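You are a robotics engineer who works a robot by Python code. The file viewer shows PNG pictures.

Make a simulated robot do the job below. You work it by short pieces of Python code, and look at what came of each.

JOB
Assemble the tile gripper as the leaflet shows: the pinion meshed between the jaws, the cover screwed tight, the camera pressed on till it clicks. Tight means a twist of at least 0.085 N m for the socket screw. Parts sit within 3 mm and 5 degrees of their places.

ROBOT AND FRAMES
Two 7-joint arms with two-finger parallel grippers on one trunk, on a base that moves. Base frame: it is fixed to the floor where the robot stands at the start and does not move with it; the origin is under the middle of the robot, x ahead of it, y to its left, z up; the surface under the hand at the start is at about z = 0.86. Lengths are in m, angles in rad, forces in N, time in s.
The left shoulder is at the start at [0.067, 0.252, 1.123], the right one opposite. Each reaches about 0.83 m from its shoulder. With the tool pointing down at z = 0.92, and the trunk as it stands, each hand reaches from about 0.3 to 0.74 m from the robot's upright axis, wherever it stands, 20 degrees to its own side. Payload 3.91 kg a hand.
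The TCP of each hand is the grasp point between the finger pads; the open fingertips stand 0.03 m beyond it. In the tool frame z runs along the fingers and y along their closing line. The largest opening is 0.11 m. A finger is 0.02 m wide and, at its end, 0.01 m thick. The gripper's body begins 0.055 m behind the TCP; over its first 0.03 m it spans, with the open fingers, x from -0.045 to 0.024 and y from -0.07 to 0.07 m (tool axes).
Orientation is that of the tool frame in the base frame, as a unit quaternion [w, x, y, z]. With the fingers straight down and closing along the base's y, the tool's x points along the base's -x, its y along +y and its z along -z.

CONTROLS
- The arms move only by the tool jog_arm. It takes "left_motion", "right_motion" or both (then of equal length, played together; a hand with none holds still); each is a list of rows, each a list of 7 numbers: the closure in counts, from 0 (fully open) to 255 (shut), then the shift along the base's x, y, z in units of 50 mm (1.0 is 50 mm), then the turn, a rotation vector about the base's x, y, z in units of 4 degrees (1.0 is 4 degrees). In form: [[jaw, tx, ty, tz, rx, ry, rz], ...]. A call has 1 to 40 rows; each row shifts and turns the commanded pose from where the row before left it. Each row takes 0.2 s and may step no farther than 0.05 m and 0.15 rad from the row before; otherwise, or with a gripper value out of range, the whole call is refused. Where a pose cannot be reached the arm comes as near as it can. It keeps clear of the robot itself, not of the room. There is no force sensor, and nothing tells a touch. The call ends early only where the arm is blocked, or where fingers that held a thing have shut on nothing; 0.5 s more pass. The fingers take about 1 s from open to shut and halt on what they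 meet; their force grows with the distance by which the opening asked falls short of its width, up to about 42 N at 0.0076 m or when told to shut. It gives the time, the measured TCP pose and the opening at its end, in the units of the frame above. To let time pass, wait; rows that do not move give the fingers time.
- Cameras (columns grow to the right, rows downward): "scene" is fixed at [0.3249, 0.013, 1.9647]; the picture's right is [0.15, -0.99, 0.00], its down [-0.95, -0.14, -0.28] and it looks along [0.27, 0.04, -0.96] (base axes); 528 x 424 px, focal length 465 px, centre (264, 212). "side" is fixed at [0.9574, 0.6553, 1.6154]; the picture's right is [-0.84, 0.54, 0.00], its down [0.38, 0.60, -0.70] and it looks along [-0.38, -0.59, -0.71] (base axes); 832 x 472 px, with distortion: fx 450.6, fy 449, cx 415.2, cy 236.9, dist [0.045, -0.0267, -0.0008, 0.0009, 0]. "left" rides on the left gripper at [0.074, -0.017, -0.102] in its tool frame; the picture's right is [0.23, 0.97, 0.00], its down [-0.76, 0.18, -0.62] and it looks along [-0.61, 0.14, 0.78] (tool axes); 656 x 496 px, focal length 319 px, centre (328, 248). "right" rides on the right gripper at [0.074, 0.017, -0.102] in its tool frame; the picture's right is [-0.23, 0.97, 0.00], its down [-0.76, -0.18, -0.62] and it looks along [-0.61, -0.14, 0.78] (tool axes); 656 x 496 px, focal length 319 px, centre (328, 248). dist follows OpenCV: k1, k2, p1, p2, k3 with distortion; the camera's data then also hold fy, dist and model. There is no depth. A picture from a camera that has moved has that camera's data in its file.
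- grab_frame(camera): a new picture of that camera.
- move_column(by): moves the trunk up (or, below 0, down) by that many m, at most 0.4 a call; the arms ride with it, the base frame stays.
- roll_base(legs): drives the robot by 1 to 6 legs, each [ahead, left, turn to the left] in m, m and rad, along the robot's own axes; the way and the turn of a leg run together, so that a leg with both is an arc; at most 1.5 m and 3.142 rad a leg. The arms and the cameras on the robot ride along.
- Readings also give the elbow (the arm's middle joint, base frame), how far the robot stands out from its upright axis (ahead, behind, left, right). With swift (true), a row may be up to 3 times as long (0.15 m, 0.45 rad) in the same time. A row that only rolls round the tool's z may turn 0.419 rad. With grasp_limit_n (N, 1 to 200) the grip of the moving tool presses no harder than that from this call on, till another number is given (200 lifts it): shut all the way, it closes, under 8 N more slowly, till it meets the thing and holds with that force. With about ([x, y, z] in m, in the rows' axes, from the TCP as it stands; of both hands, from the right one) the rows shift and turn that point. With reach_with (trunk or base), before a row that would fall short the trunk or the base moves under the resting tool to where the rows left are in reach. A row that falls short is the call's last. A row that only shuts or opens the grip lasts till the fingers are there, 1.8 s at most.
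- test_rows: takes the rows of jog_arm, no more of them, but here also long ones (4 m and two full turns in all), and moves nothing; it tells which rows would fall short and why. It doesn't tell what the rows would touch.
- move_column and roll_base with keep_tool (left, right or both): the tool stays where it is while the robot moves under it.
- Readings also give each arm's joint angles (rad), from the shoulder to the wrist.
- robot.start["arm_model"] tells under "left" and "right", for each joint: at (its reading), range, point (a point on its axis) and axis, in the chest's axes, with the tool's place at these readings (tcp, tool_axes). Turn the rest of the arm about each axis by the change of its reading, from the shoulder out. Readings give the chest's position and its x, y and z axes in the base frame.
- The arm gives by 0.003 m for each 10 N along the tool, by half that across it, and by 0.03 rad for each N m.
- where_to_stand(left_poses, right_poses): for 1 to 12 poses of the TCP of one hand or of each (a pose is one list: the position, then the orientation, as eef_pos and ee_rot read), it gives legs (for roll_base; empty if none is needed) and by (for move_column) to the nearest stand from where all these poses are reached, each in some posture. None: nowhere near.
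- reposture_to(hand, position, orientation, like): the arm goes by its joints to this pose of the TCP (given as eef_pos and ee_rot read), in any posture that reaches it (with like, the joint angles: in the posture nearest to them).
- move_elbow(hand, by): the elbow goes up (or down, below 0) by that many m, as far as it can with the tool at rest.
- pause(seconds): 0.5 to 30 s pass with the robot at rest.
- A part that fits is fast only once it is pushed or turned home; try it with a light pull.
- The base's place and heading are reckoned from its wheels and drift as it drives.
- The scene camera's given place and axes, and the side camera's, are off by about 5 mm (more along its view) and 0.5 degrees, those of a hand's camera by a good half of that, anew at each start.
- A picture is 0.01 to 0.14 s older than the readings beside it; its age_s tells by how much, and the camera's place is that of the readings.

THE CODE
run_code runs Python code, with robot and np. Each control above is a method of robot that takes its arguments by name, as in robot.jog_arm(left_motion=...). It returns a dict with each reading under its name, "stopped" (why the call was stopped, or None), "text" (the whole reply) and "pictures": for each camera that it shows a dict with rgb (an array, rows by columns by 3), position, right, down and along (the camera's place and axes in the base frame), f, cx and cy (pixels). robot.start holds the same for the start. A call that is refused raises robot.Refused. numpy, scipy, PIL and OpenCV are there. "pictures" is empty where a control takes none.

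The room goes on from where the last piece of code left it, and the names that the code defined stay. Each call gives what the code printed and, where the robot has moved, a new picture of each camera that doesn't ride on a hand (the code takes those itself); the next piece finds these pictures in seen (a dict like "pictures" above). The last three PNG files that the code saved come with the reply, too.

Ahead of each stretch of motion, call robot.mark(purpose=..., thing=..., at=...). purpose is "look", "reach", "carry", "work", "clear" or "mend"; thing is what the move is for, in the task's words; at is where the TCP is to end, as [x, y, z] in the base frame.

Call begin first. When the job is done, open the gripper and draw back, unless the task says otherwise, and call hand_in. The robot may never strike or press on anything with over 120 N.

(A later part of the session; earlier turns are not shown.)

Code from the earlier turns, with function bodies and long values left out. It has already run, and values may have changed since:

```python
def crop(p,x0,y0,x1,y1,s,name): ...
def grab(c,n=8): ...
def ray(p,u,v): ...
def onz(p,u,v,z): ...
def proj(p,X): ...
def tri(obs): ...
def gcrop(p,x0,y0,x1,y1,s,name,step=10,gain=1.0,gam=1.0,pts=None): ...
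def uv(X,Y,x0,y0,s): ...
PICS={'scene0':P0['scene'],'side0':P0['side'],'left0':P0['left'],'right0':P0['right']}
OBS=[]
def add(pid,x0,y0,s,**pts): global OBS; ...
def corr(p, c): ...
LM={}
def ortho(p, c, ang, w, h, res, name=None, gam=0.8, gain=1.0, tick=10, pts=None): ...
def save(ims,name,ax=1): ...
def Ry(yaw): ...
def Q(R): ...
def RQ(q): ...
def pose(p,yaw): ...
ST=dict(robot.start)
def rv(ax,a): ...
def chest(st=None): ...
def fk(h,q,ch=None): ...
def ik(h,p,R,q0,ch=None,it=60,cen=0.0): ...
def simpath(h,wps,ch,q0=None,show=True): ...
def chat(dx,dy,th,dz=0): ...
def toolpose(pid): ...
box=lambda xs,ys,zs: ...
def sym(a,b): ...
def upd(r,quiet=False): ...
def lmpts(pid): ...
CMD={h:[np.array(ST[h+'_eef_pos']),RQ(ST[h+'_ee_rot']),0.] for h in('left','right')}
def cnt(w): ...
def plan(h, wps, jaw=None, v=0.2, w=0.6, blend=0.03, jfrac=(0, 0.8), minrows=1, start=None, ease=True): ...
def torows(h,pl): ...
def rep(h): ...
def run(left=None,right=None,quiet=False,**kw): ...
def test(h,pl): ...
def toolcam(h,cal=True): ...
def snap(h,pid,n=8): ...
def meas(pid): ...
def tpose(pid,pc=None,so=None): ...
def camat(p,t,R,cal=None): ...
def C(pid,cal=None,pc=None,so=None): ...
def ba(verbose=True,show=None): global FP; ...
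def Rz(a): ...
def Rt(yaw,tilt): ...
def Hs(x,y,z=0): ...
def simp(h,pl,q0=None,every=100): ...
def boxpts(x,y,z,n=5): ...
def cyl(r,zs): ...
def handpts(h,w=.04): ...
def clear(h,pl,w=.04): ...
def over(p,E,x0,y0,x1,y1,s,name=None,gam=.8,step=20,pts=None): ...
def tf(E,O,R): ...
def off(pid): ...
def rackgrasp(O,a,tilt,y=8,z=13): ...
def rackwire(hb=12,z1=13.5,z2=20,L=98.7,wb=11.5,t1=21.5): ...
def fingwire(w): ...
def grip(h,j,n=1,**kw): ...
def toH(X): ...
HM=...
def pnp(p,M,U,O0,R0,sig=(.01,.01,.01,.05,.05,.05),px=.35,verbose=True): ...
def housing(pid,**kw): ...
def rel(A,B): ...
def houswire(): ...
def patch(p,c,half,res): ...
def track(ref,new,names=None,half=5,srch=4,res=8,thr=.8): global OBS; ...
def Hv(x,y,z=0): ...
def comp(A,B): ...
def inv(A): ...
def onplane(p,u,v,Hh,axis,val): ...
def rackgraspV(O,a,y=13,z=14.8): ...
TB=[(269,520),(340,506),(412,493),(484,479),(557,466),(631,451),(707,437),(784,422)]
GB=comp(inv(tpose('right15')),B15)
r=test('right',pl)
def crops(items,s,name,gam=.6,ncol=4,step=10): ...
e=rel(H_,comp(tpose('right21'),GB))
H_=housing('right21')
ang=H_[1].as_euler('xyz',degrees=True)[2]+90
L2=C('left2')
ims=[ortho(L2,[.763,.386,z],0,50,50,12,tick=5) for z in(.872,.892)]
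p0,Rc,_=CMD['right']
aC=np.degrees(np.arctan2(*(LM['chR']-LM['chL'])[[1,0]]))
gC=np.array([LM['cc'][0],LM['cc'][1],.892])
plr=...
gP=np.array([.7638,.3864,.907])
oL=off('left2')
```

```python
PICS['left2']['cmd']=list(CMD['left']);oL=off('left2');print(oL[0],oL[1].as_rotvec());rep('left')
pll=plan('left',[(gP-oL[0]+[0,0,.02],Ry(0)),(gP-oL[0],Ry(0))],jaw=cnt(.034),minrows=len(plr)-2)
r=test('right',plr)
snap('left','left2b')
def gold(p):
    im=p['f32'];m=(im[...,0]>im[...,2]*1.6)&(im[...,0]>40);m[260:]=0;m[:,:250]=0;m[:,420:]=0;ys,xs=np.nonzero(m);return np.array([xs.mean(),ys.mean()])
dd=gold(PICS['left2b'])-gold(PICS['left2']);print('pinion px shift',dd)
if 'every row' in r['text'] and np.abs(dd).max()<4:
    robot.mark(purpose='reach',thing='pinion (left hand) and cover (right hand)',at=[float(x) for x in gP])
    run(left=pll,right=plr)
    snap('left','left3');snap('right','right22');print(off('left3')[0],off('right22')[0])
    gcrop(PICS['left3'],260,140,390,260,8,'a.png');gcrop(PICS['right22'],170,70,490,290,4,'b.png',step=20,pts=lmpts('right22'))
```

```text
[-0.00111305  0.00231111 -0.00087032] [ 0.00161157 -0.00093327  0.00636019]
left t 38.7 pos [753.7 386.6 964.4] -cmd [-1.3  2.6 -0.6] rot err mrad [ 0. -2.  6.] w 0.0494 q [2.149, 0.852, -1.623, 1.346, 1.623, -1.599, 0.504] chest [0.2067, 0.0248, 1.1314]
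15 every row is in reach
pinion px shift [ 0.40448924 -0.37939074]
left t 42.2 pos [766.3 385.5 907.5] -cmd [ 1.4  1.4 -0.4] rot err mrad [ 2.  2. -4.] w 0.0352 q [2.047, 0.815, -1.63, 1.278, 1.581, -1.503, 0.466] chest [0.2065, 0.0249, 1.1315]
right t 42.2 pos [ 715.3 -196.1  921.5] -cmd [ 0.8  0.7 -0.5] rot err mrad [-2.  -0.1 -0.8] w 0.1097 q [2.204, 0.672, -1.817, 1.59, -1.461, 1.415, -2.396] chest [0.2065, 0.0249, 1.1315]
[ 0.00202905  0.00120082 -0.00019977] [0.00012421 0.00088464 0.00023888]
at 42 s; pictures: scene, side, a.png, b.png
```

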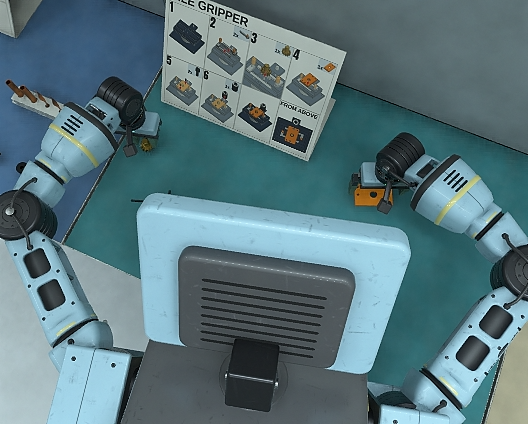

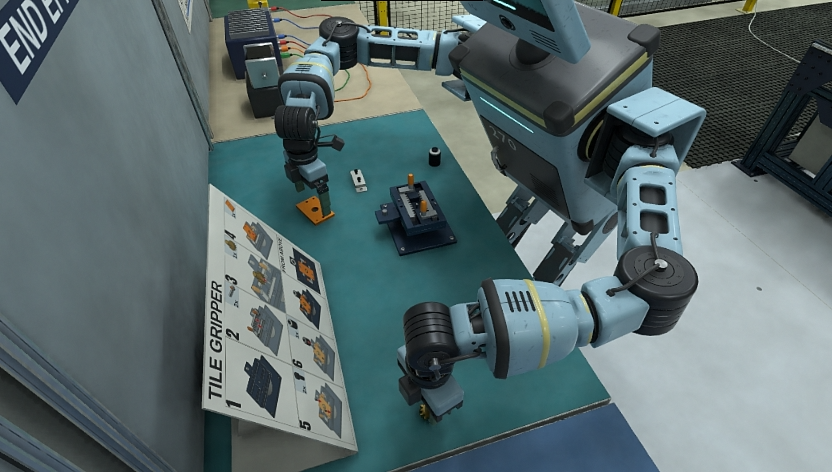

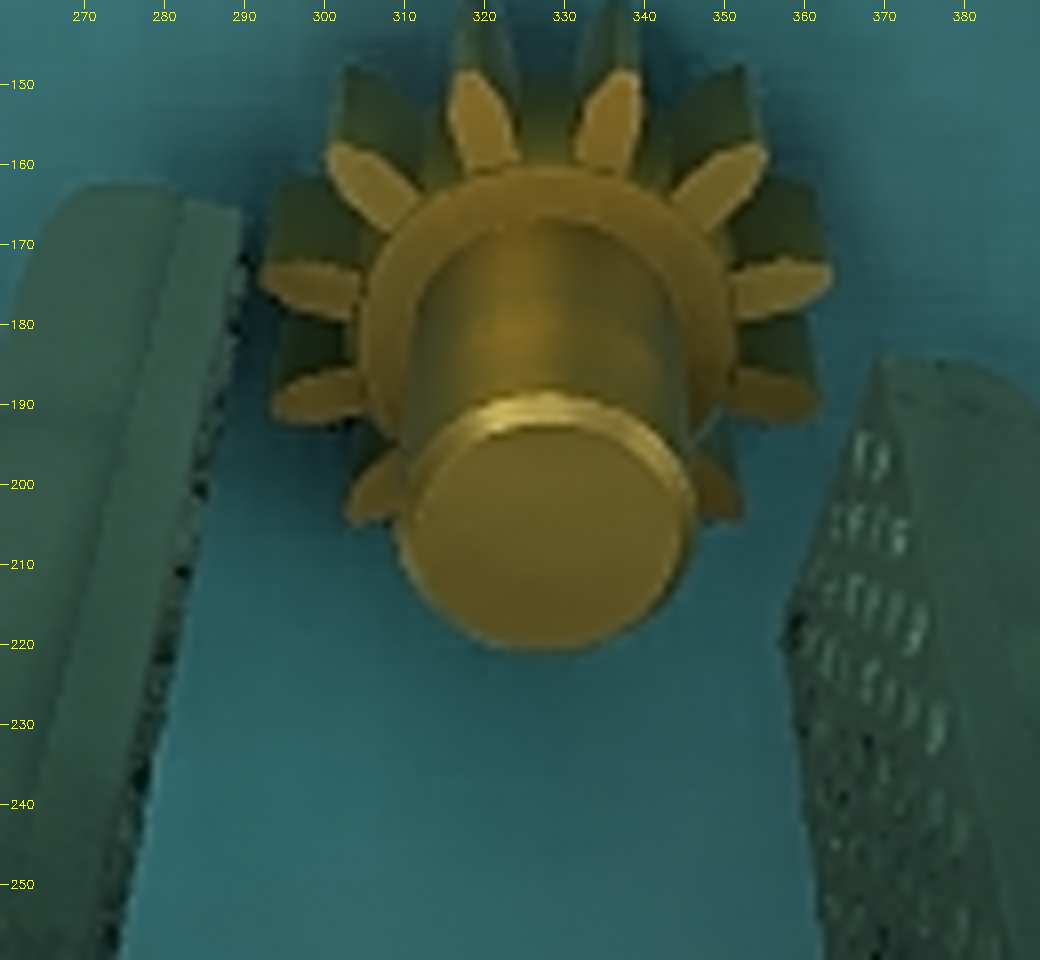

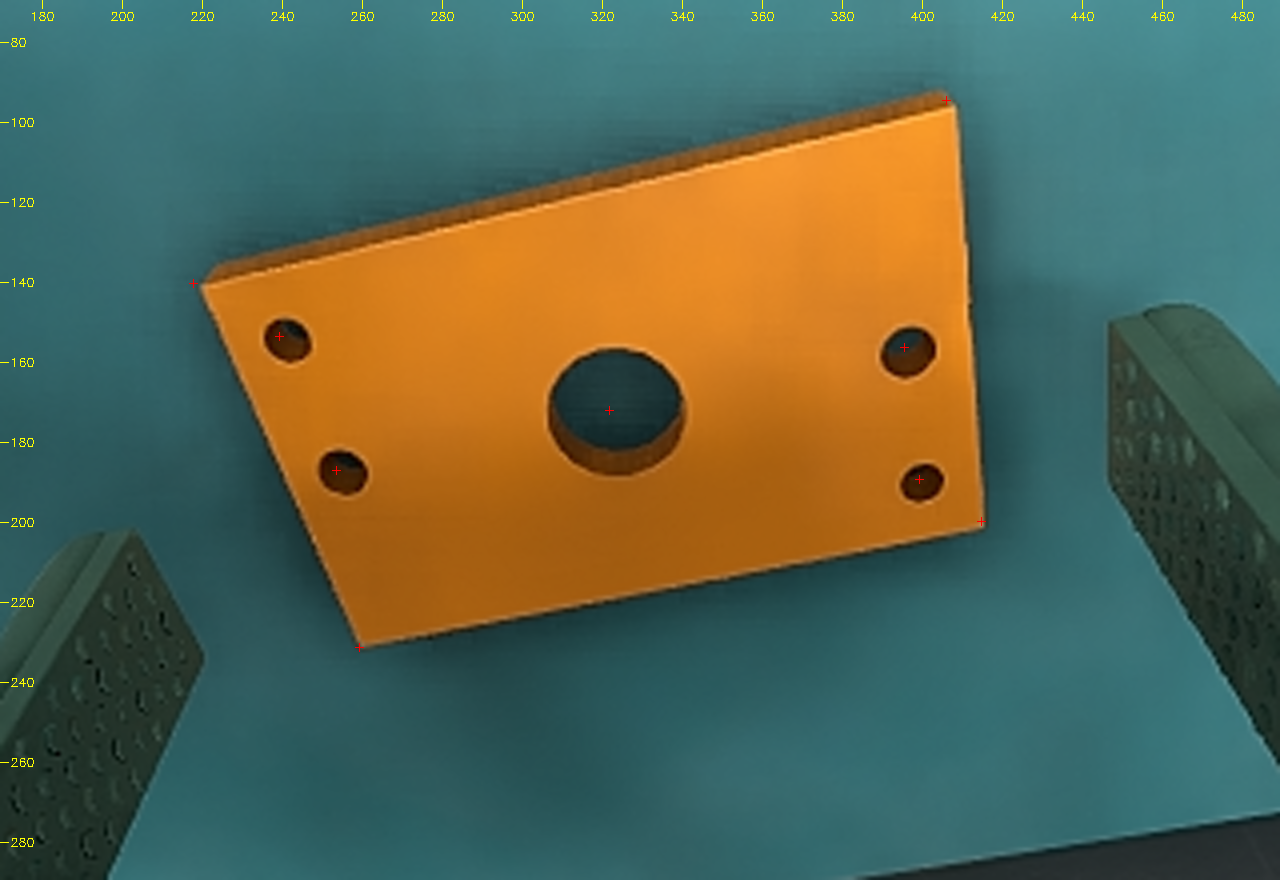

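```python
PT3=[(350,523),(271,408),(261,272),(331,149),(466,71),(629,70),(764,148),(833,271),(820,405),(741,520)]
PT2=[(197,613),(118,497),(110,365),(178,243),(305,169),(455,169),(581,245),(649,370),(641,502),(564,617)]
add('left3',260,140,8,ph=(546,534),**{f'p{i}':PT3[i] for i in(1,3,6,8)});add('left2',285,115,10,ph=(373,587),**{f'p{i}':PT2[i] for i in(1,3,6,8)})
add('side0',405,325,8,ph=(197,631));add('scene0',122,130,10,ph=(222,108))
add('right22',170,70,4,cdR=(288,341),chR=(343,472),cc=(617,411),chL=(908,352),cdL=(922,482),cvNR=(200,286),cvNL=(956,106),cvFL=(984,528),cvFR=(361,647))
# keep the big fit small: drop tracked in-between frames
OBS_ALL=list(OBS)
OBS=[o for o in OBS if o[0] not in [f'right{i}' for i in(7,8,9,10,12,17,18,19,20)]]
import time;t0=time.time()
ba(show=['hF','hN','cc','chL','chR','cdL','cdR','cvNR','cvNL','cvFL','cvFR','ph','p1','p3','p6','p8','s1','s2']);print(time.time()-t0)
HC=(LM['hF']+LM['hN'])/2;HA=np.degrees(np.arctan2(*(LM['bFL']+LM['bNL']+LM['iNL']+LM['iFL']-LM['bFR']-LM['bNR']-LM['iNR']-LM['iFR'])[[1,0]]))-90;print(HC,HA)
print({n:np.round(toH(LM[n]),1).tolist() for n in HM})
PM=[(17.4*np.cos(a),17.4*np.sin(a),0) for a in np.radians(-30-30*np.arange(10))]
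zg=np.mean([LM[f'p{i}'][2] for i in(1,3,6,8)]);hh=(LM['ph'][2]-zg)*1000
P3=pnp(C('left3'),PM+[(0,0,hh)],[uv(*a,260,140,8) for a in PT3+[(546,534)]],np.r_[LM['ph'][:2],zg],Rz(-1.5),sig=(.003,.003,.0007,.003,.003,.05))
print(P3[0],P3[1].as_euler('xyz',degrees=True),hh,rel(tpose('left3'),P3))
```

```text
left0 rms 0.26 iNL [ 0.7 -0.2] [-0.2 -0.   0.6 -0.4 -0.4 -0.3]
left1 rms 0.20 iFL [-0.5  0.1] [-0.3  0.2 -0.   0.7  0.2  0.8]
left2 rms 0.11 ph [ 0.  -0.2] [ 0.3 -0.4 -0.2 -0.1 -0.2 -0.1]
left3 rms 0.08 ph [-0.   0.1] [-0.5  0.2  0.2  0.   0.2  0.1]
right0 rms 0.22 cvNL [ 0.7 -0.4] [ 0.2  0.1  0.  -0.6  0.5 -0.1]
right1 rms 0.19 iFL [-0.1 -0.7] [ 0.1  0.6  0.3  0.6 -1.5  1. ]
right11 rms 0.44 tNL [1.4 0.1] [ 1.1 -0.5  0.  -0.4 -0.2 -1.1]
right16 rms 0.19 dN [-0.1 -0.5] [ 0.4 -0.2 -0.2 -0.3 -0.   0. ]
right2 rms 0.27 Aht [-0.  -0.9] [-0.1 -0.   0.1 -0.  -0.1 -0.6]
right21 rms 0.28 iNL [-0.9  0. ] [-0.4 -0.7 -0.3  1.1  0.4 -0.4]
right22 rms 0.10 cvFL [ 0.  -0.2] [-0.6 -0.2 -0.  -0.3  0.1  1.3]
right3 rms 0.29 Aai [-0.7 -0.4] [-0.6  0.3 -0.5 -0.5  0.4  1. ]
right4 rms 0.19 Aai [0.4 0.2] [-0.1  0.2  0.1  0.7 -0.3 -1.4]
right6 rms 0.55 tNL [ 1.8 -0.4] [ 1.4  0.4 -0.1 -0.  -0.2 -0.8]
scene0 rms 0.18 cvFL [-0.1 -0.5] 
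side0 rms 0.21 cvFL [-0.5 -0.2] 
scene [-0.7  2.1  3.1 -3.1 -3.   4.1]
side [-3.4 -1.7 -2.   2.3 -1.6  5.1]
left [ 0.4  2.   2.4 -5.4  4.4 -3.5]
right [ 2.7  1.6  3.7  0.  -1.4 -0.8]
FP [0.00970071 0.02903866] SO {0: array([-0.00032287,  0.00093461, -0.0013004 ]), 1: array([0., 0., 0.])} finger rms 0.6222434156920149
hF [563.6 -26.9 929.6]; hN [490.8  -6.9 929.4]; cc [ 714.3 -196.1  868.2]; chL [ 709.5 -158.8  867.9]; chR [ 720.  -233.6  868.2]; cdL [ 727.9 -156.1  868.3]; cdR [ 701.4 -236.3  868.3]; cvNR [ 693.9 -245.4  867.7]; cvNL [ 681.  -154.9  867.7]; cvFL [ 736.7 -146.8  866.5]; cvFR [ 749.4 -237.7  867.2]; ph [763.8 385.9 894.1]; p1 [772.7 370.8 870.9]; p3 [754.9 371.4 872.5]; p6 [749.5 395.2 871.9]; p8 [766.6 404.2 867.4]; s1 [ 572.3 -227.9  884.8]; s2 [ 562.7 -262.5  884.6]
5.3718602657318115
[ 0.52722294 -0.01685998  0.92950262] -15.450064940085497
{'hF': [-0.1, 37.8, 0.1], 'hN': [0.1, -37.8, -0.1], 'dF': [18.9, 37.6, 6.3], 'dN': [-18.8, -37.7, 6.2], 'pin': [0.2, -0.4, -2.0], 'peg': [-0.1, 77.5, -2.2], 'tFR': [75.4, 45.3, -0.1], 'tFL': [-75.6, 46.3, -2.1], 'tNL': [-75.3, -45.5, 0.1], 'tNR': [75.5, -45.4, 0.1], 'iFR': [69.7, 29.9, 0.5], 'iFL': [-70.1, 29.3, 0.1], 'iNL': [-70.2, -30.2, 0.0], 'iNR': [66.1, -31.3, 3.2], 'tabL': [-19.6, 96.8, -14.9], 'tabR': [19.0, 96.6, -14.4], 'bFL': [-79.1, 58.8, -57.4], 'bFR': [78.9, 58.8, -57.4], 'bNL': [-78.7, -59.2, -56.9], 'bNR': [79.0, -58.6, -57.3]}
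pnp res [0.2, -0.5, 0.1, 0.1, 0.1, 0.1, -0.0, -0.4, 0.0, -0.3, -0.2, -0.1, -0.2, -0.3, -0.2, 0.2, 0.1, 0.5, 0.0, -0.1, 0.2, 1.7] d [ 1.2  0.4 -0.7  0.2 -1.8 -5.8]
[0.76500739 0.38625026 0.86998784] [ 0.01616451 -0.10050425 -1.83376121] 23.430074086071894 (array([ 1.45,  0.76, 37.88]), array([ 1.7998e+02,  1.5000e-01, -1.7830e+02]))
at 42 s; pictures: none, as the robot has not moved
```

```python
HA=-15.38;LM['iNR']=Hs(70,-30,0)
grip('left',255,grasp_limit_n=25)
snap('left','left4')
print(gold(PICS['left4'])-gold(PICS['left3']))
p0,Rc,_=CMD['left']
tP=Hs(0,0,-13.7+46)+Rz(-15.5).apply([.0017,0,0])
pl=plan('left',[(p0+[0,0,.03],Rc,.1),([.69,.27,1.01],Ry(-5)),([.56,.04,1.045],Ry(-14)),(tP+[0,0,.07],Ry(-15.5)),(tP+[0,0,.021],Ry(-15.5),.1)])
r=test('left',pl);clear('left',pl);simp('left',pl,every=4);print(ST['right_elbow'])
gcrop(PICS['left4'],260,130,390,250,8,'a.png')
```

```text
left t 43.1 pos [766.5 385.5 907.3] -cmd [ 1.6  1.4 -0.6] rot err mrad [ 2.  2. -4.] w 0.0152 q [2.046, 0.813, -1.63, 1.276, 1.581, -1.503, 0.466] chest [0.2066, 0.0249, 1.1315]
[ 1.92179708 -0.99893902]
19 every row is in reach
20 {'body': (128, 0, 'wall', 327), 'box': (123, 0, 'wall', 318), 'cam': (227, 0, 'wall', 419), 'wrist': (162, 0, 'wall', 310), 'fing': (109, 0, 'wall', 346)}
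3 [0.739 0.344 0.963] [ 2.14  0.83 -1.6   1.45  1.62 -1.61  0.6 ] 0.0 elbow [0.47 0.5  1.14] wrist [0.739 0.344 1.153]
7 [0.665 0.226 1.017] [ 2.23  0.74 -1.54  1.78  1.72 -1.68  0.94] 0.0 elbow [0.49 0.48 1.17] wrist [0.665 0.226 1.207]
11 [0.591 0.095 1.037] [ 2.28  0.46 -1.5   1.9   1.81 -1.66  1.26] 0.0 elbow [0.53 0.4  1.19] wrist [0.591 0.095 1.227]
15 [ 0.531 -0.013  1.019] [ 2.28  0.15 -1.51  1.86  1.8  -1.59  1.46] 0.0 elbow [0.55 0.29 1.2 ] wrist [ 0.531 -0.013  1.209]
18 [ 0.529 -0.017  0.983] [ 2.22  0.14 -1.57  1.88  1.73 -1.54  1.48] 0.0 elbow [0.56 0.29 1.18] wrist [ 0.529 -0.017  1.173]
[0.4993, -0.4154, 1.1535]
at 43 s; pictures: scene, side, a.png
```

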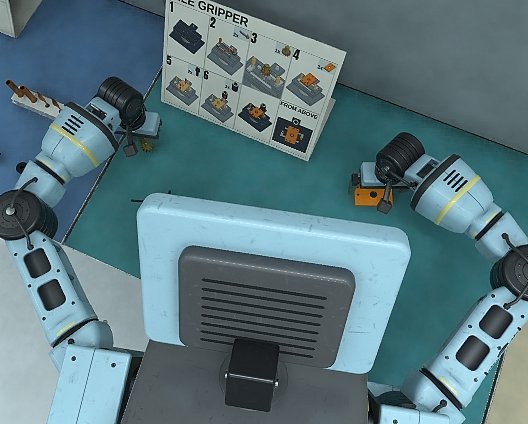

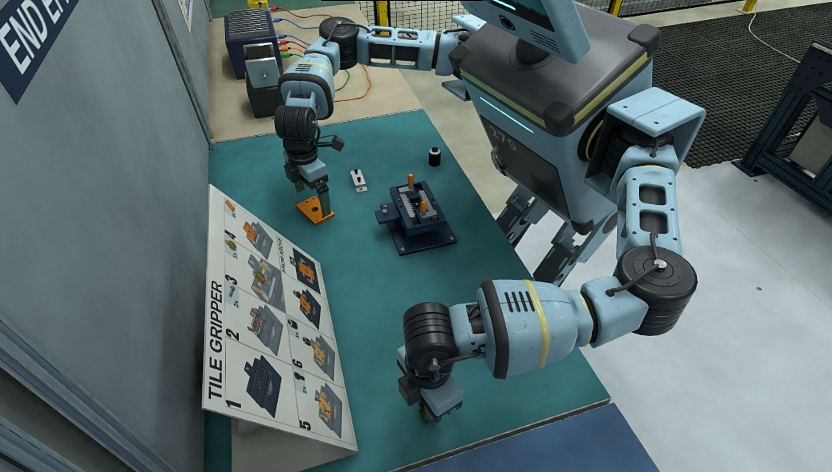

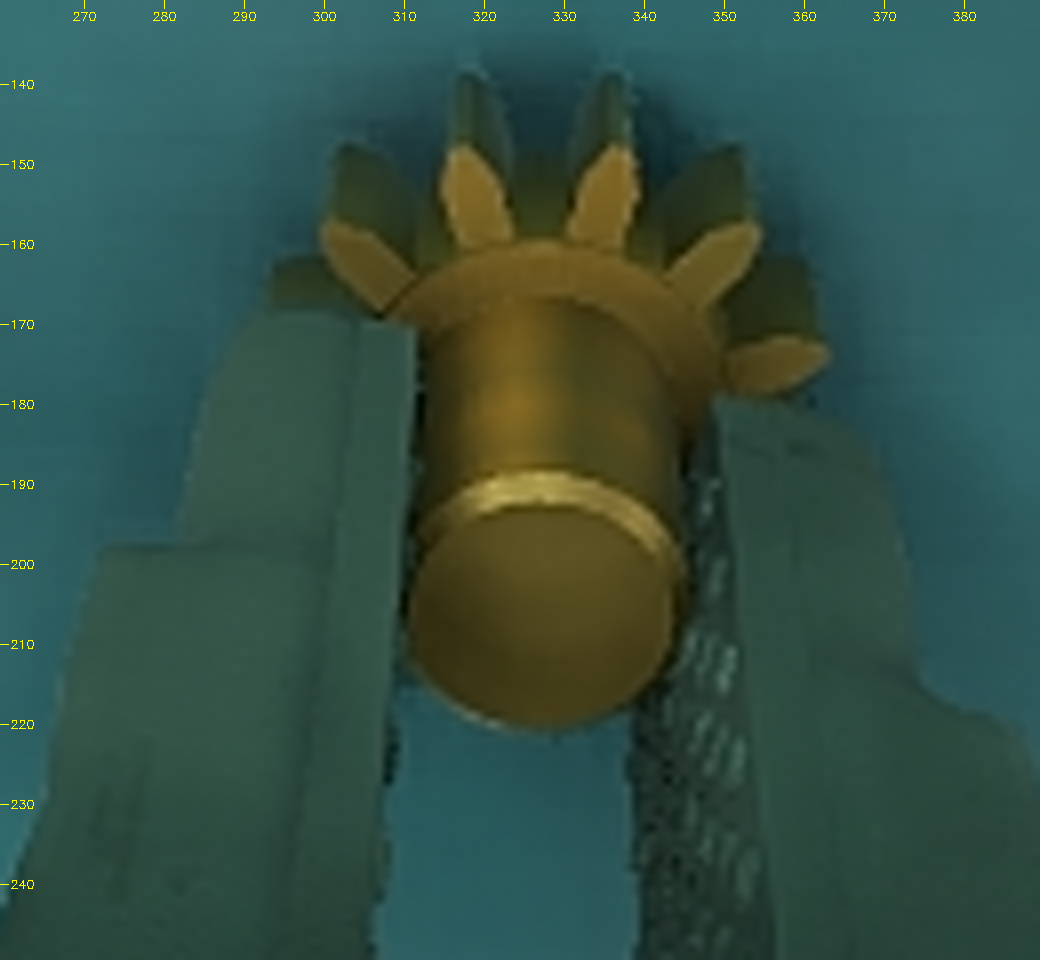

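```python
PT4=[(325,226),(461,148),(624,147),(758,226),(829,350)]
P4=pnp(C('left4'),PM[3:8]+[(0,0,22)],[uv(*a,260,130,8) for a in PT4+[(543,614)]],P3[0]+[0,0,.001],P3[1],sig=(.002,.002,.0005,.002,.002,.02))
GP=comp(inv(tpose('left4')),P4);print(rel(tpose('left4'),P4))
for i,a in zip(range(3,7),[(345,143),(467,70),(614,70),(737,143)]):
    zs=np.arange(-14,-6,.1);X=P4[0]+P4[1].apply(np.array([[PM[i][0],PM[i][1],z] for z in zs])/1000);print(round(zs[np.linalg.norm(proj(C('left4'),X)-uv(*a,260,130,8),axis=1).argmin()],1),end=' ')
robot.mark(purpose='carry',thing='pinion',at=[float(x) for x in tP])
run(left=pl)
snap('left','left5');print(off('left5')[0])
gcrop(PICS['left5'],150,60,500,290,4,'a.png',step=20,gam=.7,pts=lmpts('left5'))
```

```text
pnp res [-0.0, -0.1, -0.0, -0.1, -0.1, -0.0, 0.2, -0.2, 0.1, 0.2, 0.0, 0.2] d [ 0.2 -0.5 -0.3 -0.  -0.2  2.5]
(array([ 1.9 ,  0.41, 36.83]), array([ 1.7997e+02,  1.5000e-01, -1.7845e+02]))
-12.5 -12.0 -12.0 -12.4 left t 47.2 pos [529.4 -15.9 982.9] -cmd [0.5 1.4 0.1] rot err mrad [ 1.7 -2.3  3.7] w 0.0149 q [2.234, 0.138, -1.583, 1.89, 1.74, -1.531, 1.489] chest [0.2067, 0.0248, 1.1315]
[0.00112772 0.00106664 0.00028254]
at 47 s; pictures: scene, side, a.png
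```

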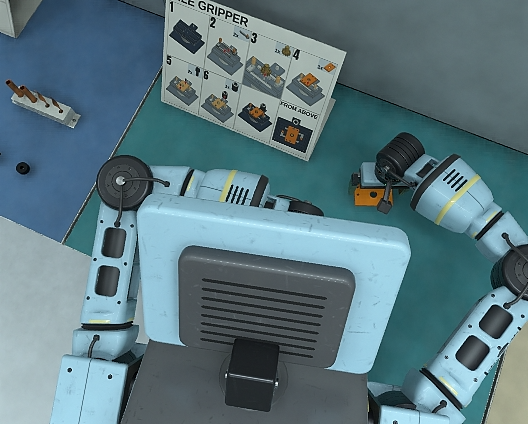

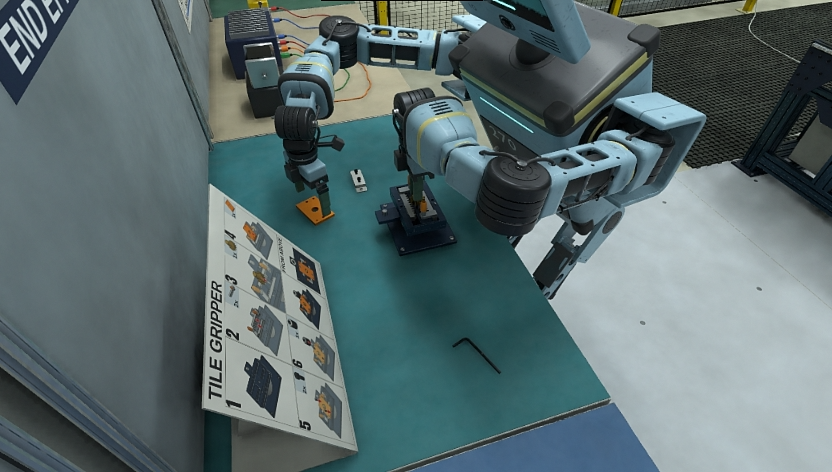

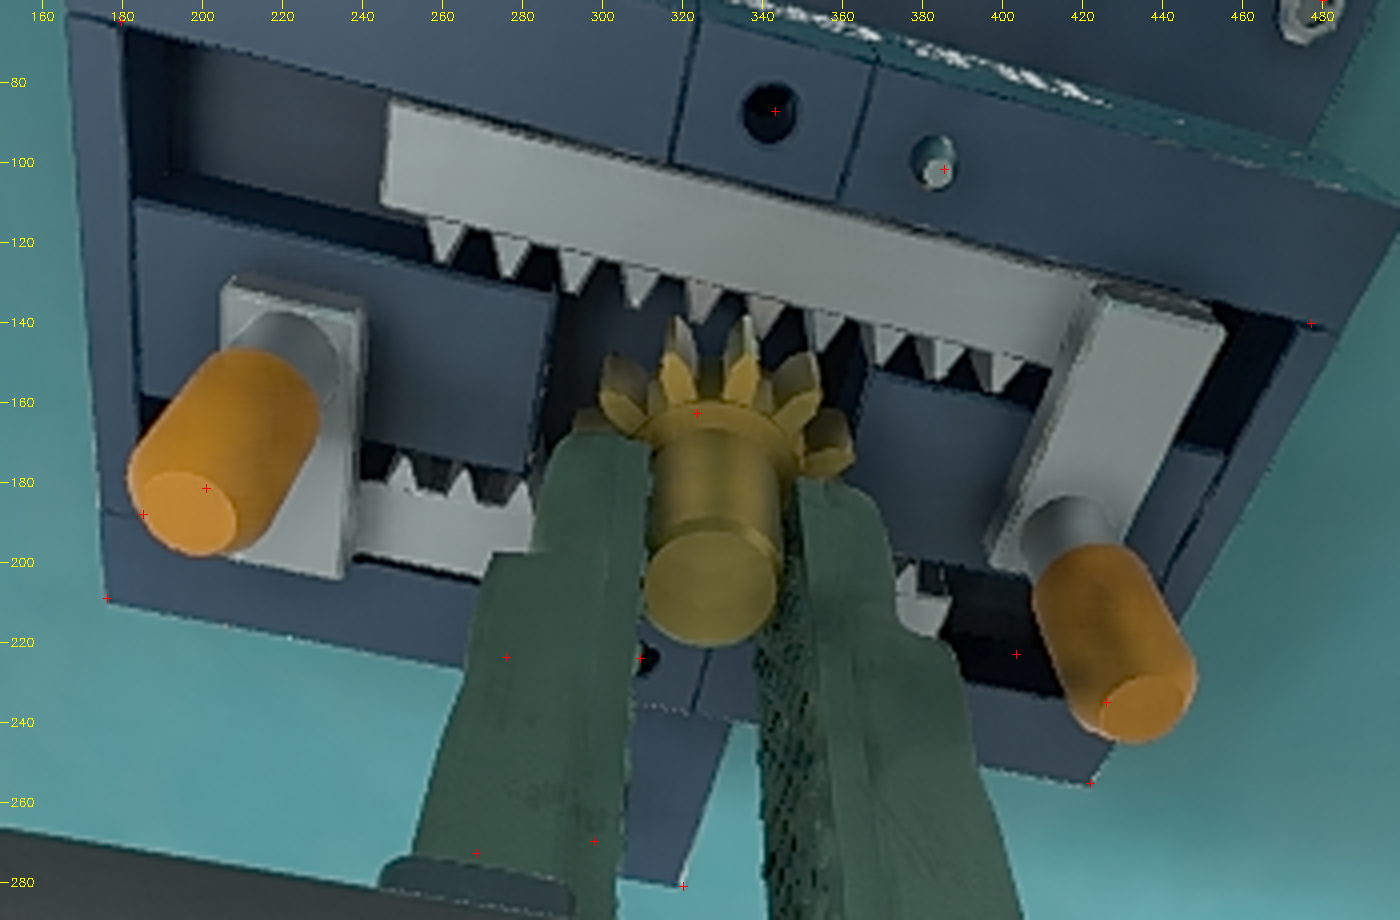

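```python
HM.update({'iFR':(70,30.1,0),'iFL':(-70,30.1,0),'iNL':(-70,-30.1,0),'iNR':(70,-30.1,0),'kNRi':(9.9,-30.2,0),'kNLi':(-9.9,-30.2,0),'kNRo':(9.9,-45.3,0),'kNLo':(-9.9,-45.3,0),'kFLo':(-9.9,45.3,0),'kFRo':(9.9,45.3,0),'jNR':(69.6,-12,0),'jNL':(-69.6,-12,0)})
for n in HM:
    if n not in LM: LM[n]=Hs(*HM[n])
add('left5',150,60,4,hN=(770,113),dN=(936,172),iNR=(119,26),iNL=(1300,322),tFR=(104,601),tFL=(1088,787),tabL=(678,887),kNRi=(669,165),kNLi=(836,203),kNLo=(877,62),kFLo=(694,712),jNR=(134,197))
H5=housing('left5')
tc=toolcam('left');GP=(tc['position']+(GP[0]-tc['position'])*(.0345-tc['position'][2])/(GP[0][2]-tc['position'][2]),GP[1]);print(GP[0])
print(rel(H5,comp(tpose('left5'),GP)))
ortho(C('left5'),H5[0]+[0,0,-.0007],H5[1].as_euler('xyz',degrees=True)[2]+90,100,70,12,'a.png',gam=.6,tick=5,pts=[((k-4.5)*7.854,s*y) for k in range(10) for s in(-1,1) for y in(13,18)])
snap('side','side2');gcrop(PICS['side2'],385,165,455,235,14,'b.png',gam=.6)
```

```text
pnp res [-0.0, 0.3, 0.7, -0.1, 0.2, -0.5, 0.1, 0.4, 0.4, -0.0, 0.5, -0.4, 0.3, 0.1, -0.0, -0.7, -0.2, 0.4, -0.4, 0.4, -0.8, -0.5, -0.7, 0.3] d [ 0.5 -0.5 -0.8 -3.2 -3.4 -0.3]
[0.00306797 0.00013949 0.0345    ]
(array([-1.89, -1.06, 19.93]), array([2.800e-01, 5.000e-02, 8.861e+01]))
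at 47 s; pictures: a.png, b.png
```

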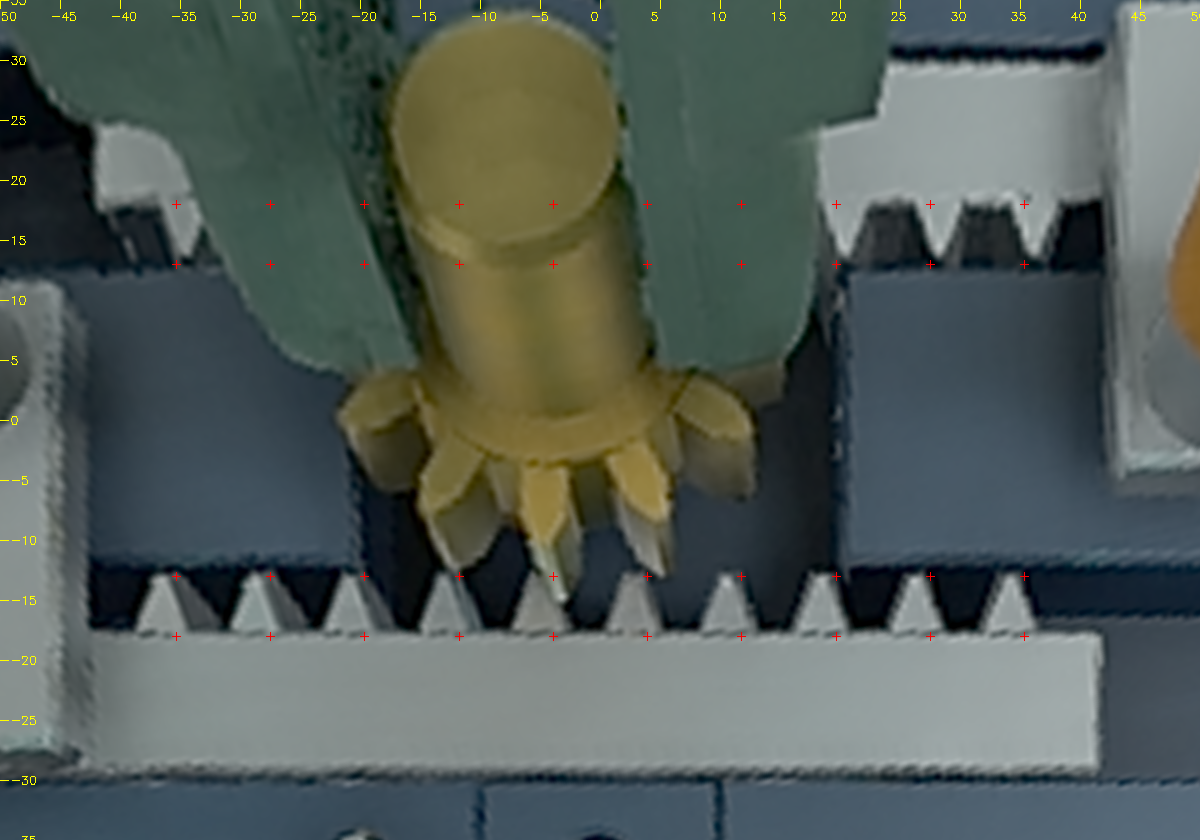

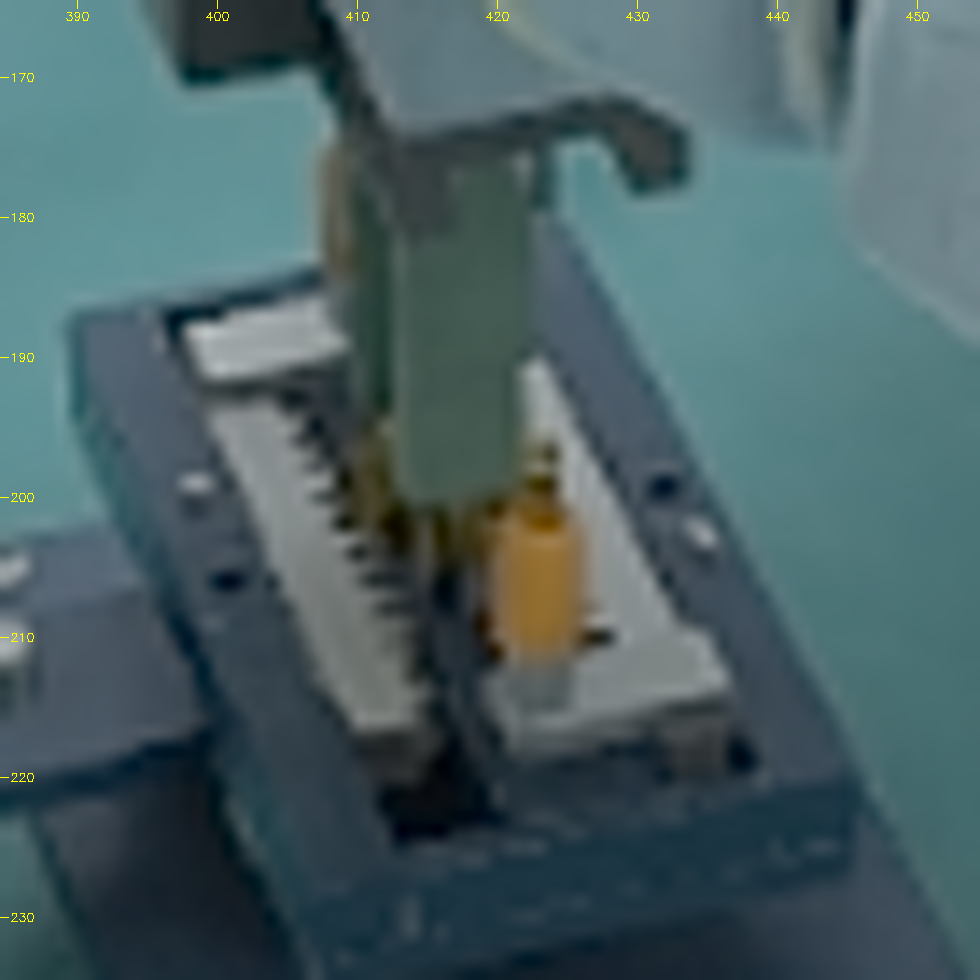

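```python
def adj(h,G,d,dyaw=0):
    p0,Rc,_=CMD[h];Rn=Rz(dyaw)*Rc
    return p0+Rc.apply(G[0])-Rn.apply(G[0])+Hv(*d),Rn
def look(h,pid,ref,G,verbose=False):
    snap(h,pid);track(ref,pid,thr=.85);Hh=housing(pid,verbose=verbose);e=rel(Hh,comp(tpose(pid),G));print(e);return Hh,e
run(left=plan('left',[adj('left',GP,(1.9,1.05,-7.4),-2.3)],v=.02))
H_,e=look('left','left6','left5',GP,True)
ortho(C('left6'),H_[0]+[0,0,-.0007],H_[1].as_euler('xyz',degrees=True)[2]+90,70,60,16,'a.png',gam=.6,tick=5,pts=[(17*np.sin(a),17*np.cos(a)) for a in np.radians(np.arange(12)*30+3.7)]);
```

```text
left t 47.9 pos [531.1 -17.4 976. ] -cmd [1.8 2.1 0.6] rot err mrad [ 4.  -0.6 -0.6] w 0.0149 q [2.222, 0.129, -1.59, 1.883, 1.724, -1.527, 1.443] chest [0.2067, 0.0248, 1.1315]
track {'hN': 0.98, 'dN': 0.83, 'iNR': 0.99, 'iNL': 0.98, 'tFR': 0.98, 'tFL': 0.95, 'tabL': 0.96, 'kNRi': 0.99, 'kNLi': 0.99, 'kNLo': 0.89, 'kFLo': 0.59, 'jNR': 0.99}
pnp res [0.2, -0.0, 0.0, -0.6, 0.1, 0.4, 0.4, -0.0, 0.2, -0.5, 0.4, 0.1, 0.0, -0.6, -0.3, 0.4, -0.3, 0.5, -0.6, 0.1] d [ 0.6  0.5 -1.3 -4.  -2.8 -0.1]
(array([ 0.47,  0.19, 13.79]), array([ 0.32,  0.1 , 86.05]))
at 48 s; pictures: scene, side, a.png
```

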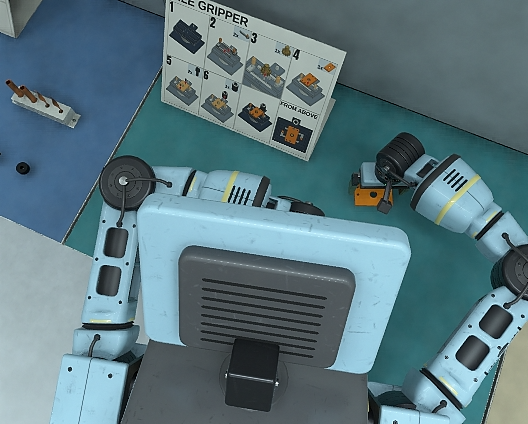

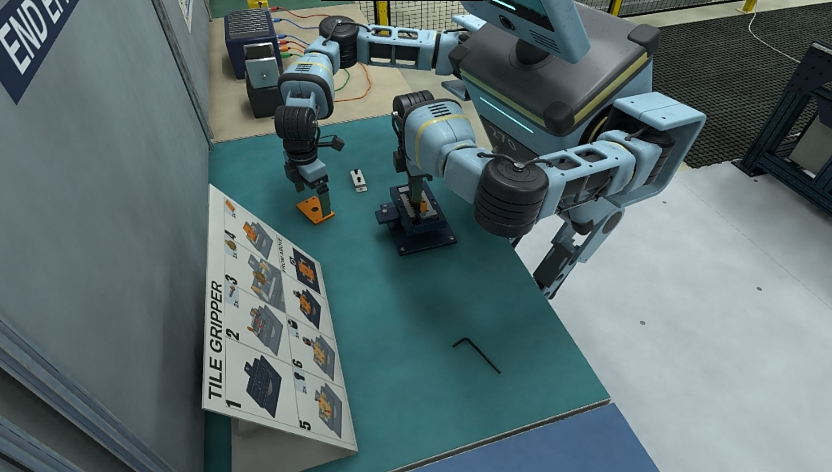

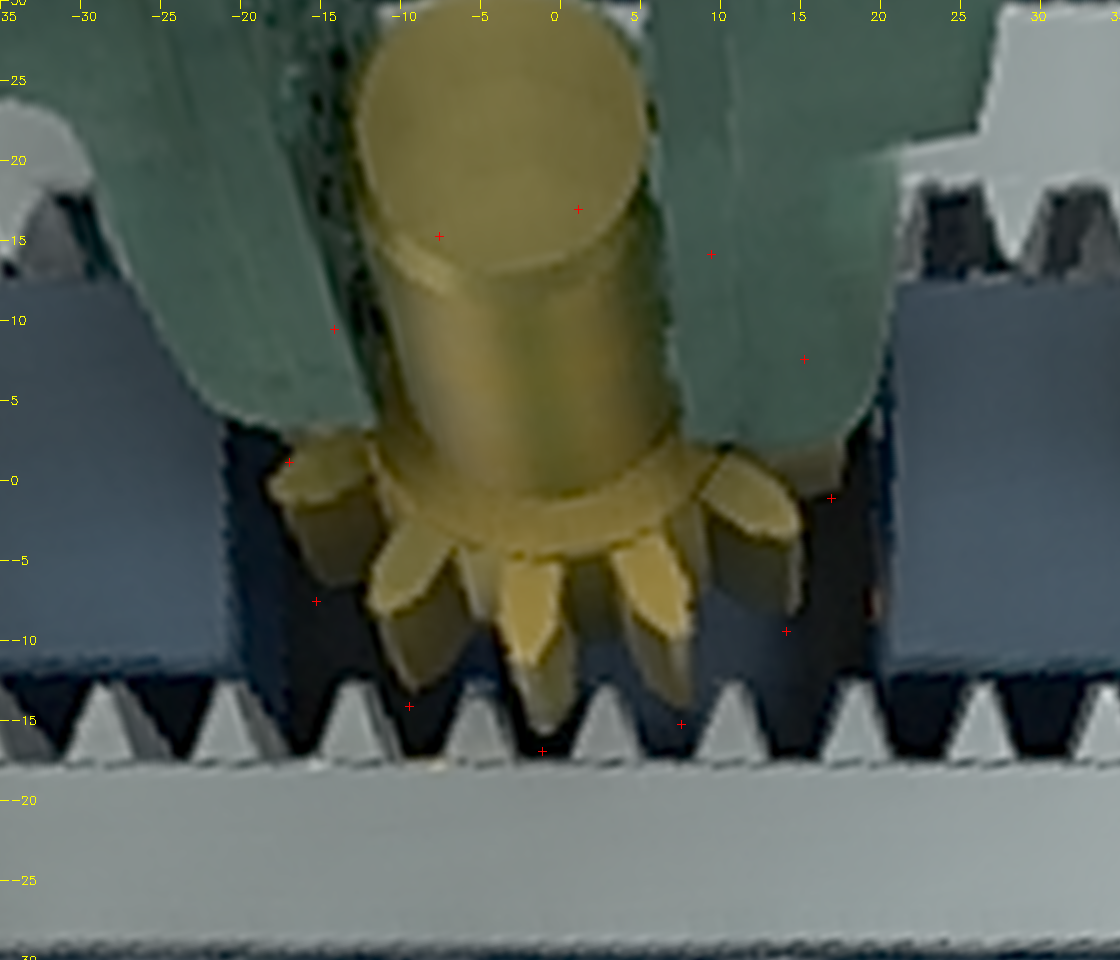

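```python
run(left=plan('left',[adj('left',GP,(-.35,-.1,-6.8),.15)],v=.015))
H_,e=look('left','left7','left6',GP)
ortho(C('left7'),H_[0]+[0,0,-.0007],H_[1].as_euler('xyz',degrees=True)[2]+90,70,60,16,'a.png',gam=.6,tick=5,pts=[(17*np.sin(a),17*np.cos(a)) for a in np.radians(np.arange(12)*30+3.7)]);
if e[0][2]<7.8 and ST['left_eef_pos'][2]-CMD['left'][0][2]<.0018:
    run(left=plan('left',[adj('left',GP,(0,0,-e[0][2]-1.7))],v=.02))
    H_,e=look('left','left8','left7',GP)
    ortho(C('left8'),H_[0]+[0,0,-.0007],H_[1].as_euler('xyz',degrees=True)[2]+90,70,60,16,'b.png',gam=.6,tick=5,pts=[(17*np.sin(a),17*np.cos(a)) for a in np.radians(np.arange(12)*30+3.7)]);
```

```text
left t 49.2 pos [529.2 -17.7 969.2] -cmd [-0.1  1.5  0.6] rot err mrad [ 8.2  0.7 -5.2] w 0.0149 q [2.208, 0.127, -1.602, 1.883, 1.712, -1.52, 1.443] chest [0.2062, 0.0251, 1.1315]
track {'hN': 0.97, 'iNR': 0.99, 'iNL': 0.96, 'tFR': 0.98, 'tFL': 0.98, 'tabL': 0.62, 'kNRi': 0.98, 'kNLi': 0.99, 'kNLo': 0.82, 'jNR': 0.99}
(array([ 0.25, -0.07,  6.  ]), array([ 0.28,  0.31, 86.01]))
left t 49.8 pos [530.9 -18.7 962.6] -cmd [1.6 0.5 1.7] rot err mrad [ 8.2  0.7 -7.1] w 0.0149 q [2.197, 0.126, -1.611, 1.883, 1.698, -1.513, 1.445] chest [0.2061, 0.0252, 1.1315]
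track {'hN': 0.98, 'iNR': 0.99, 'iNL': 0.98, 'tFR': 0.98, 'tFL': 0.96, 'kNRi': 0.99, 'kNLi': 0.98, 'jNR': 0.98}
(array([ 0.2 , -0.12,  0.19]), array([ 0.33,  0.35, 85.97]))
at 50 s; pictures: scene, side, a.png, b.png
```

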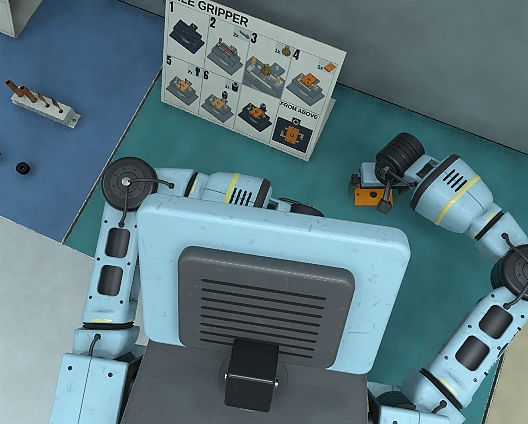

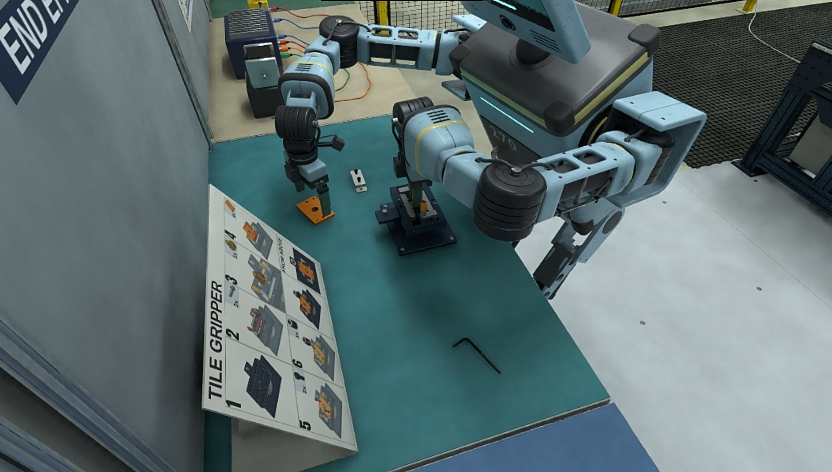

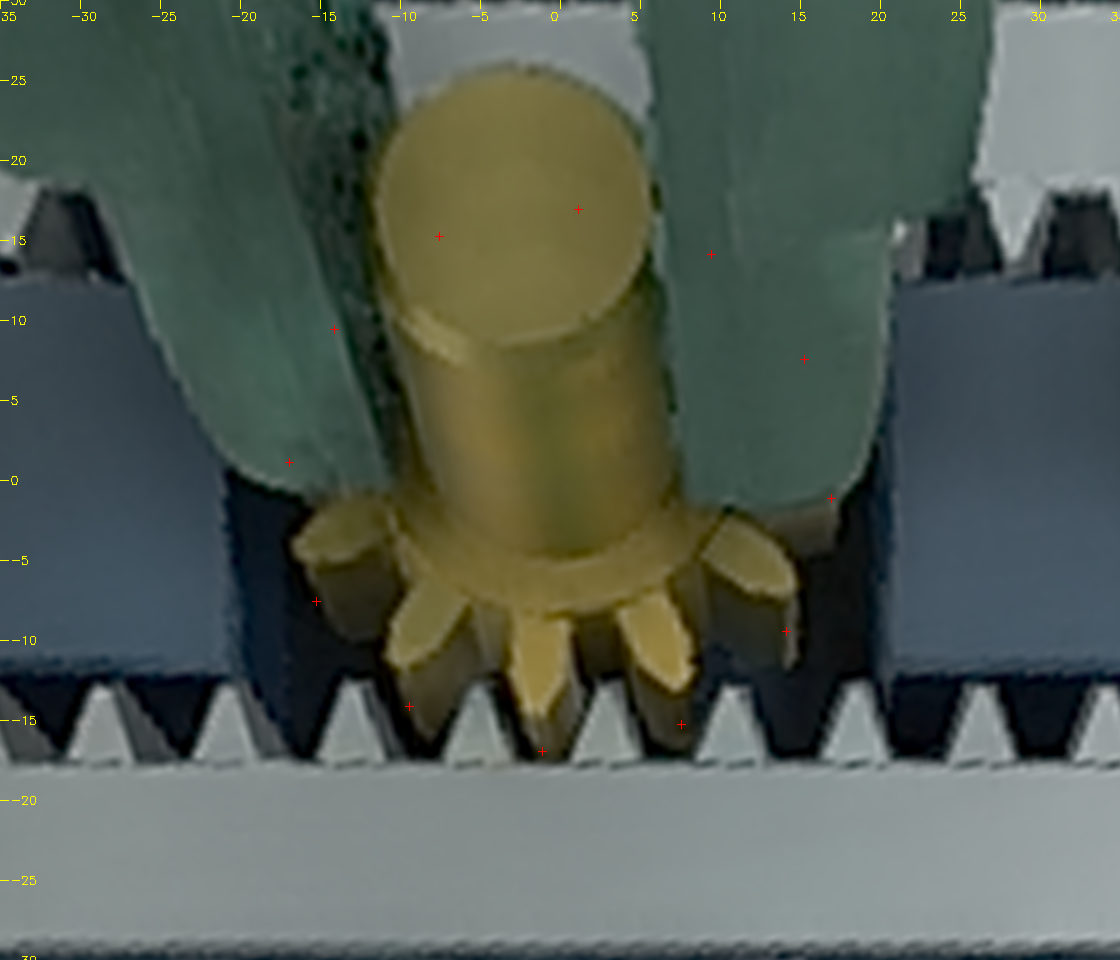

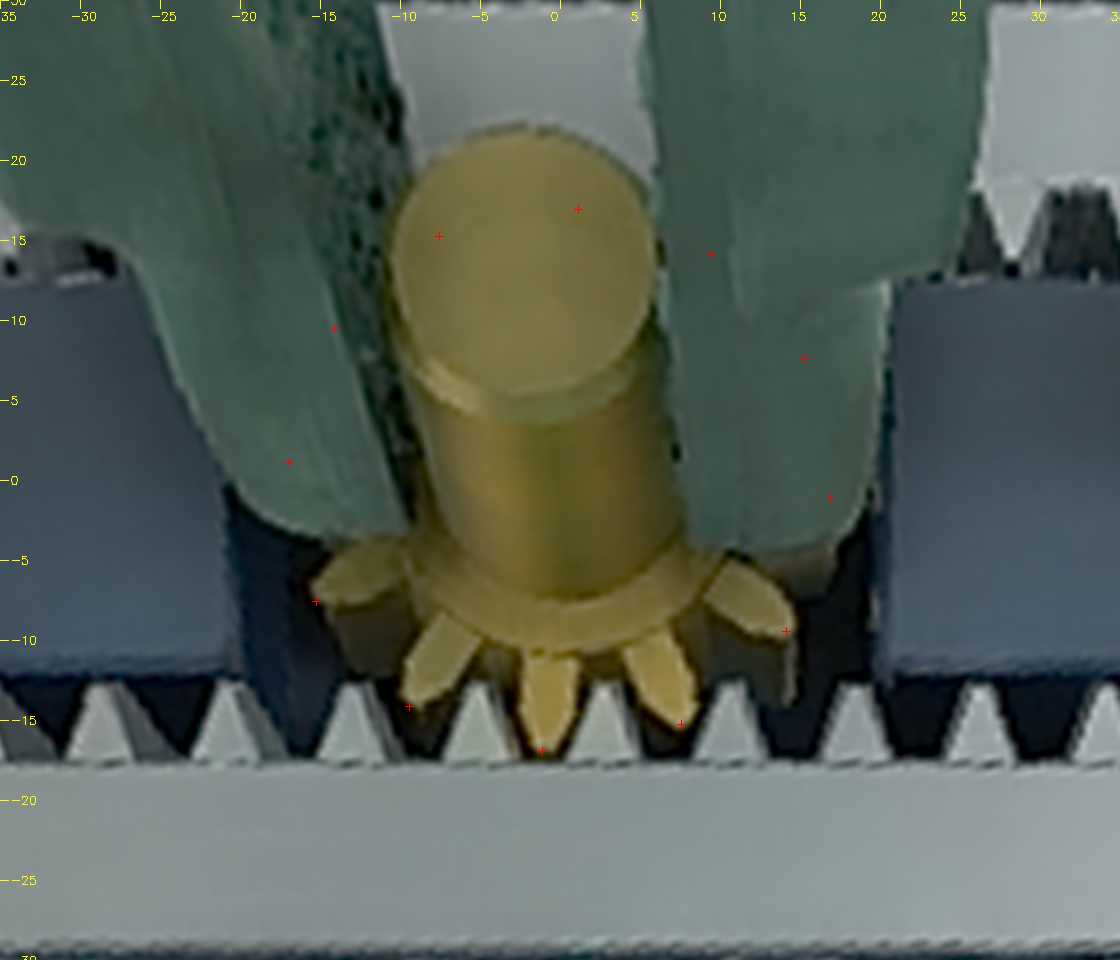

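```python
robot.mark(purpose='work',thing='pinion',at=[float(x) for x in CMD['left'][0]])
run(left=plan('left',[adj('left',GP,(0,0,-.5),4.5)],w=.15))
H_,e=look('left','left9','left8',GP)
ortho(C('left9'),H_[0]+[0,0,-.0007],H_[1].as_euler('xyz',degrees=True)[2]+90,80,60,16,'a.png',gam=.6,tick=5,pts=[((k-4.5)*7.854,s*13) for k in range(10) for s in(-1,1)]);
print(rel(tpose('right22'),(LM['cc'],Rz(np.degrees(np.arctan2(*(LM['chR']-LM['chL'])[[1,0]]))))),off('right22')[0])
```

```text
left t 51.1 pos [531.1 -18.4 962.6] -cmd [1.7 0.5 2.2] rot err mrad [ 4.4  3.5 -1.1] w 0.0149 q [2.197, 0.129, -1.609, 1.883, 1.702, -1.511, 1.524] chest [0.2074, 0.0251, 1.1328]
track {'hN': 0.98, 'iNR': 0.99, 'iNL': 0.98, 'tFR': 0.98, 'tFL': 0.96, 'kNRi': 0.99, 'kNLi': 0.98, 'jNR': 0.99}
(array([ 0.29, -0.06,  0.29]), array([ 0.18,  0.54, 90.67]))
(array([-0.22,  0.07, 53.96]), array([ 1.7999e+02, -1.2000e-01, -8.9850e+01])) [-0.00046952  0.00070051  0.00020546]
at 51 s; pictures: scene, side, a.png
```

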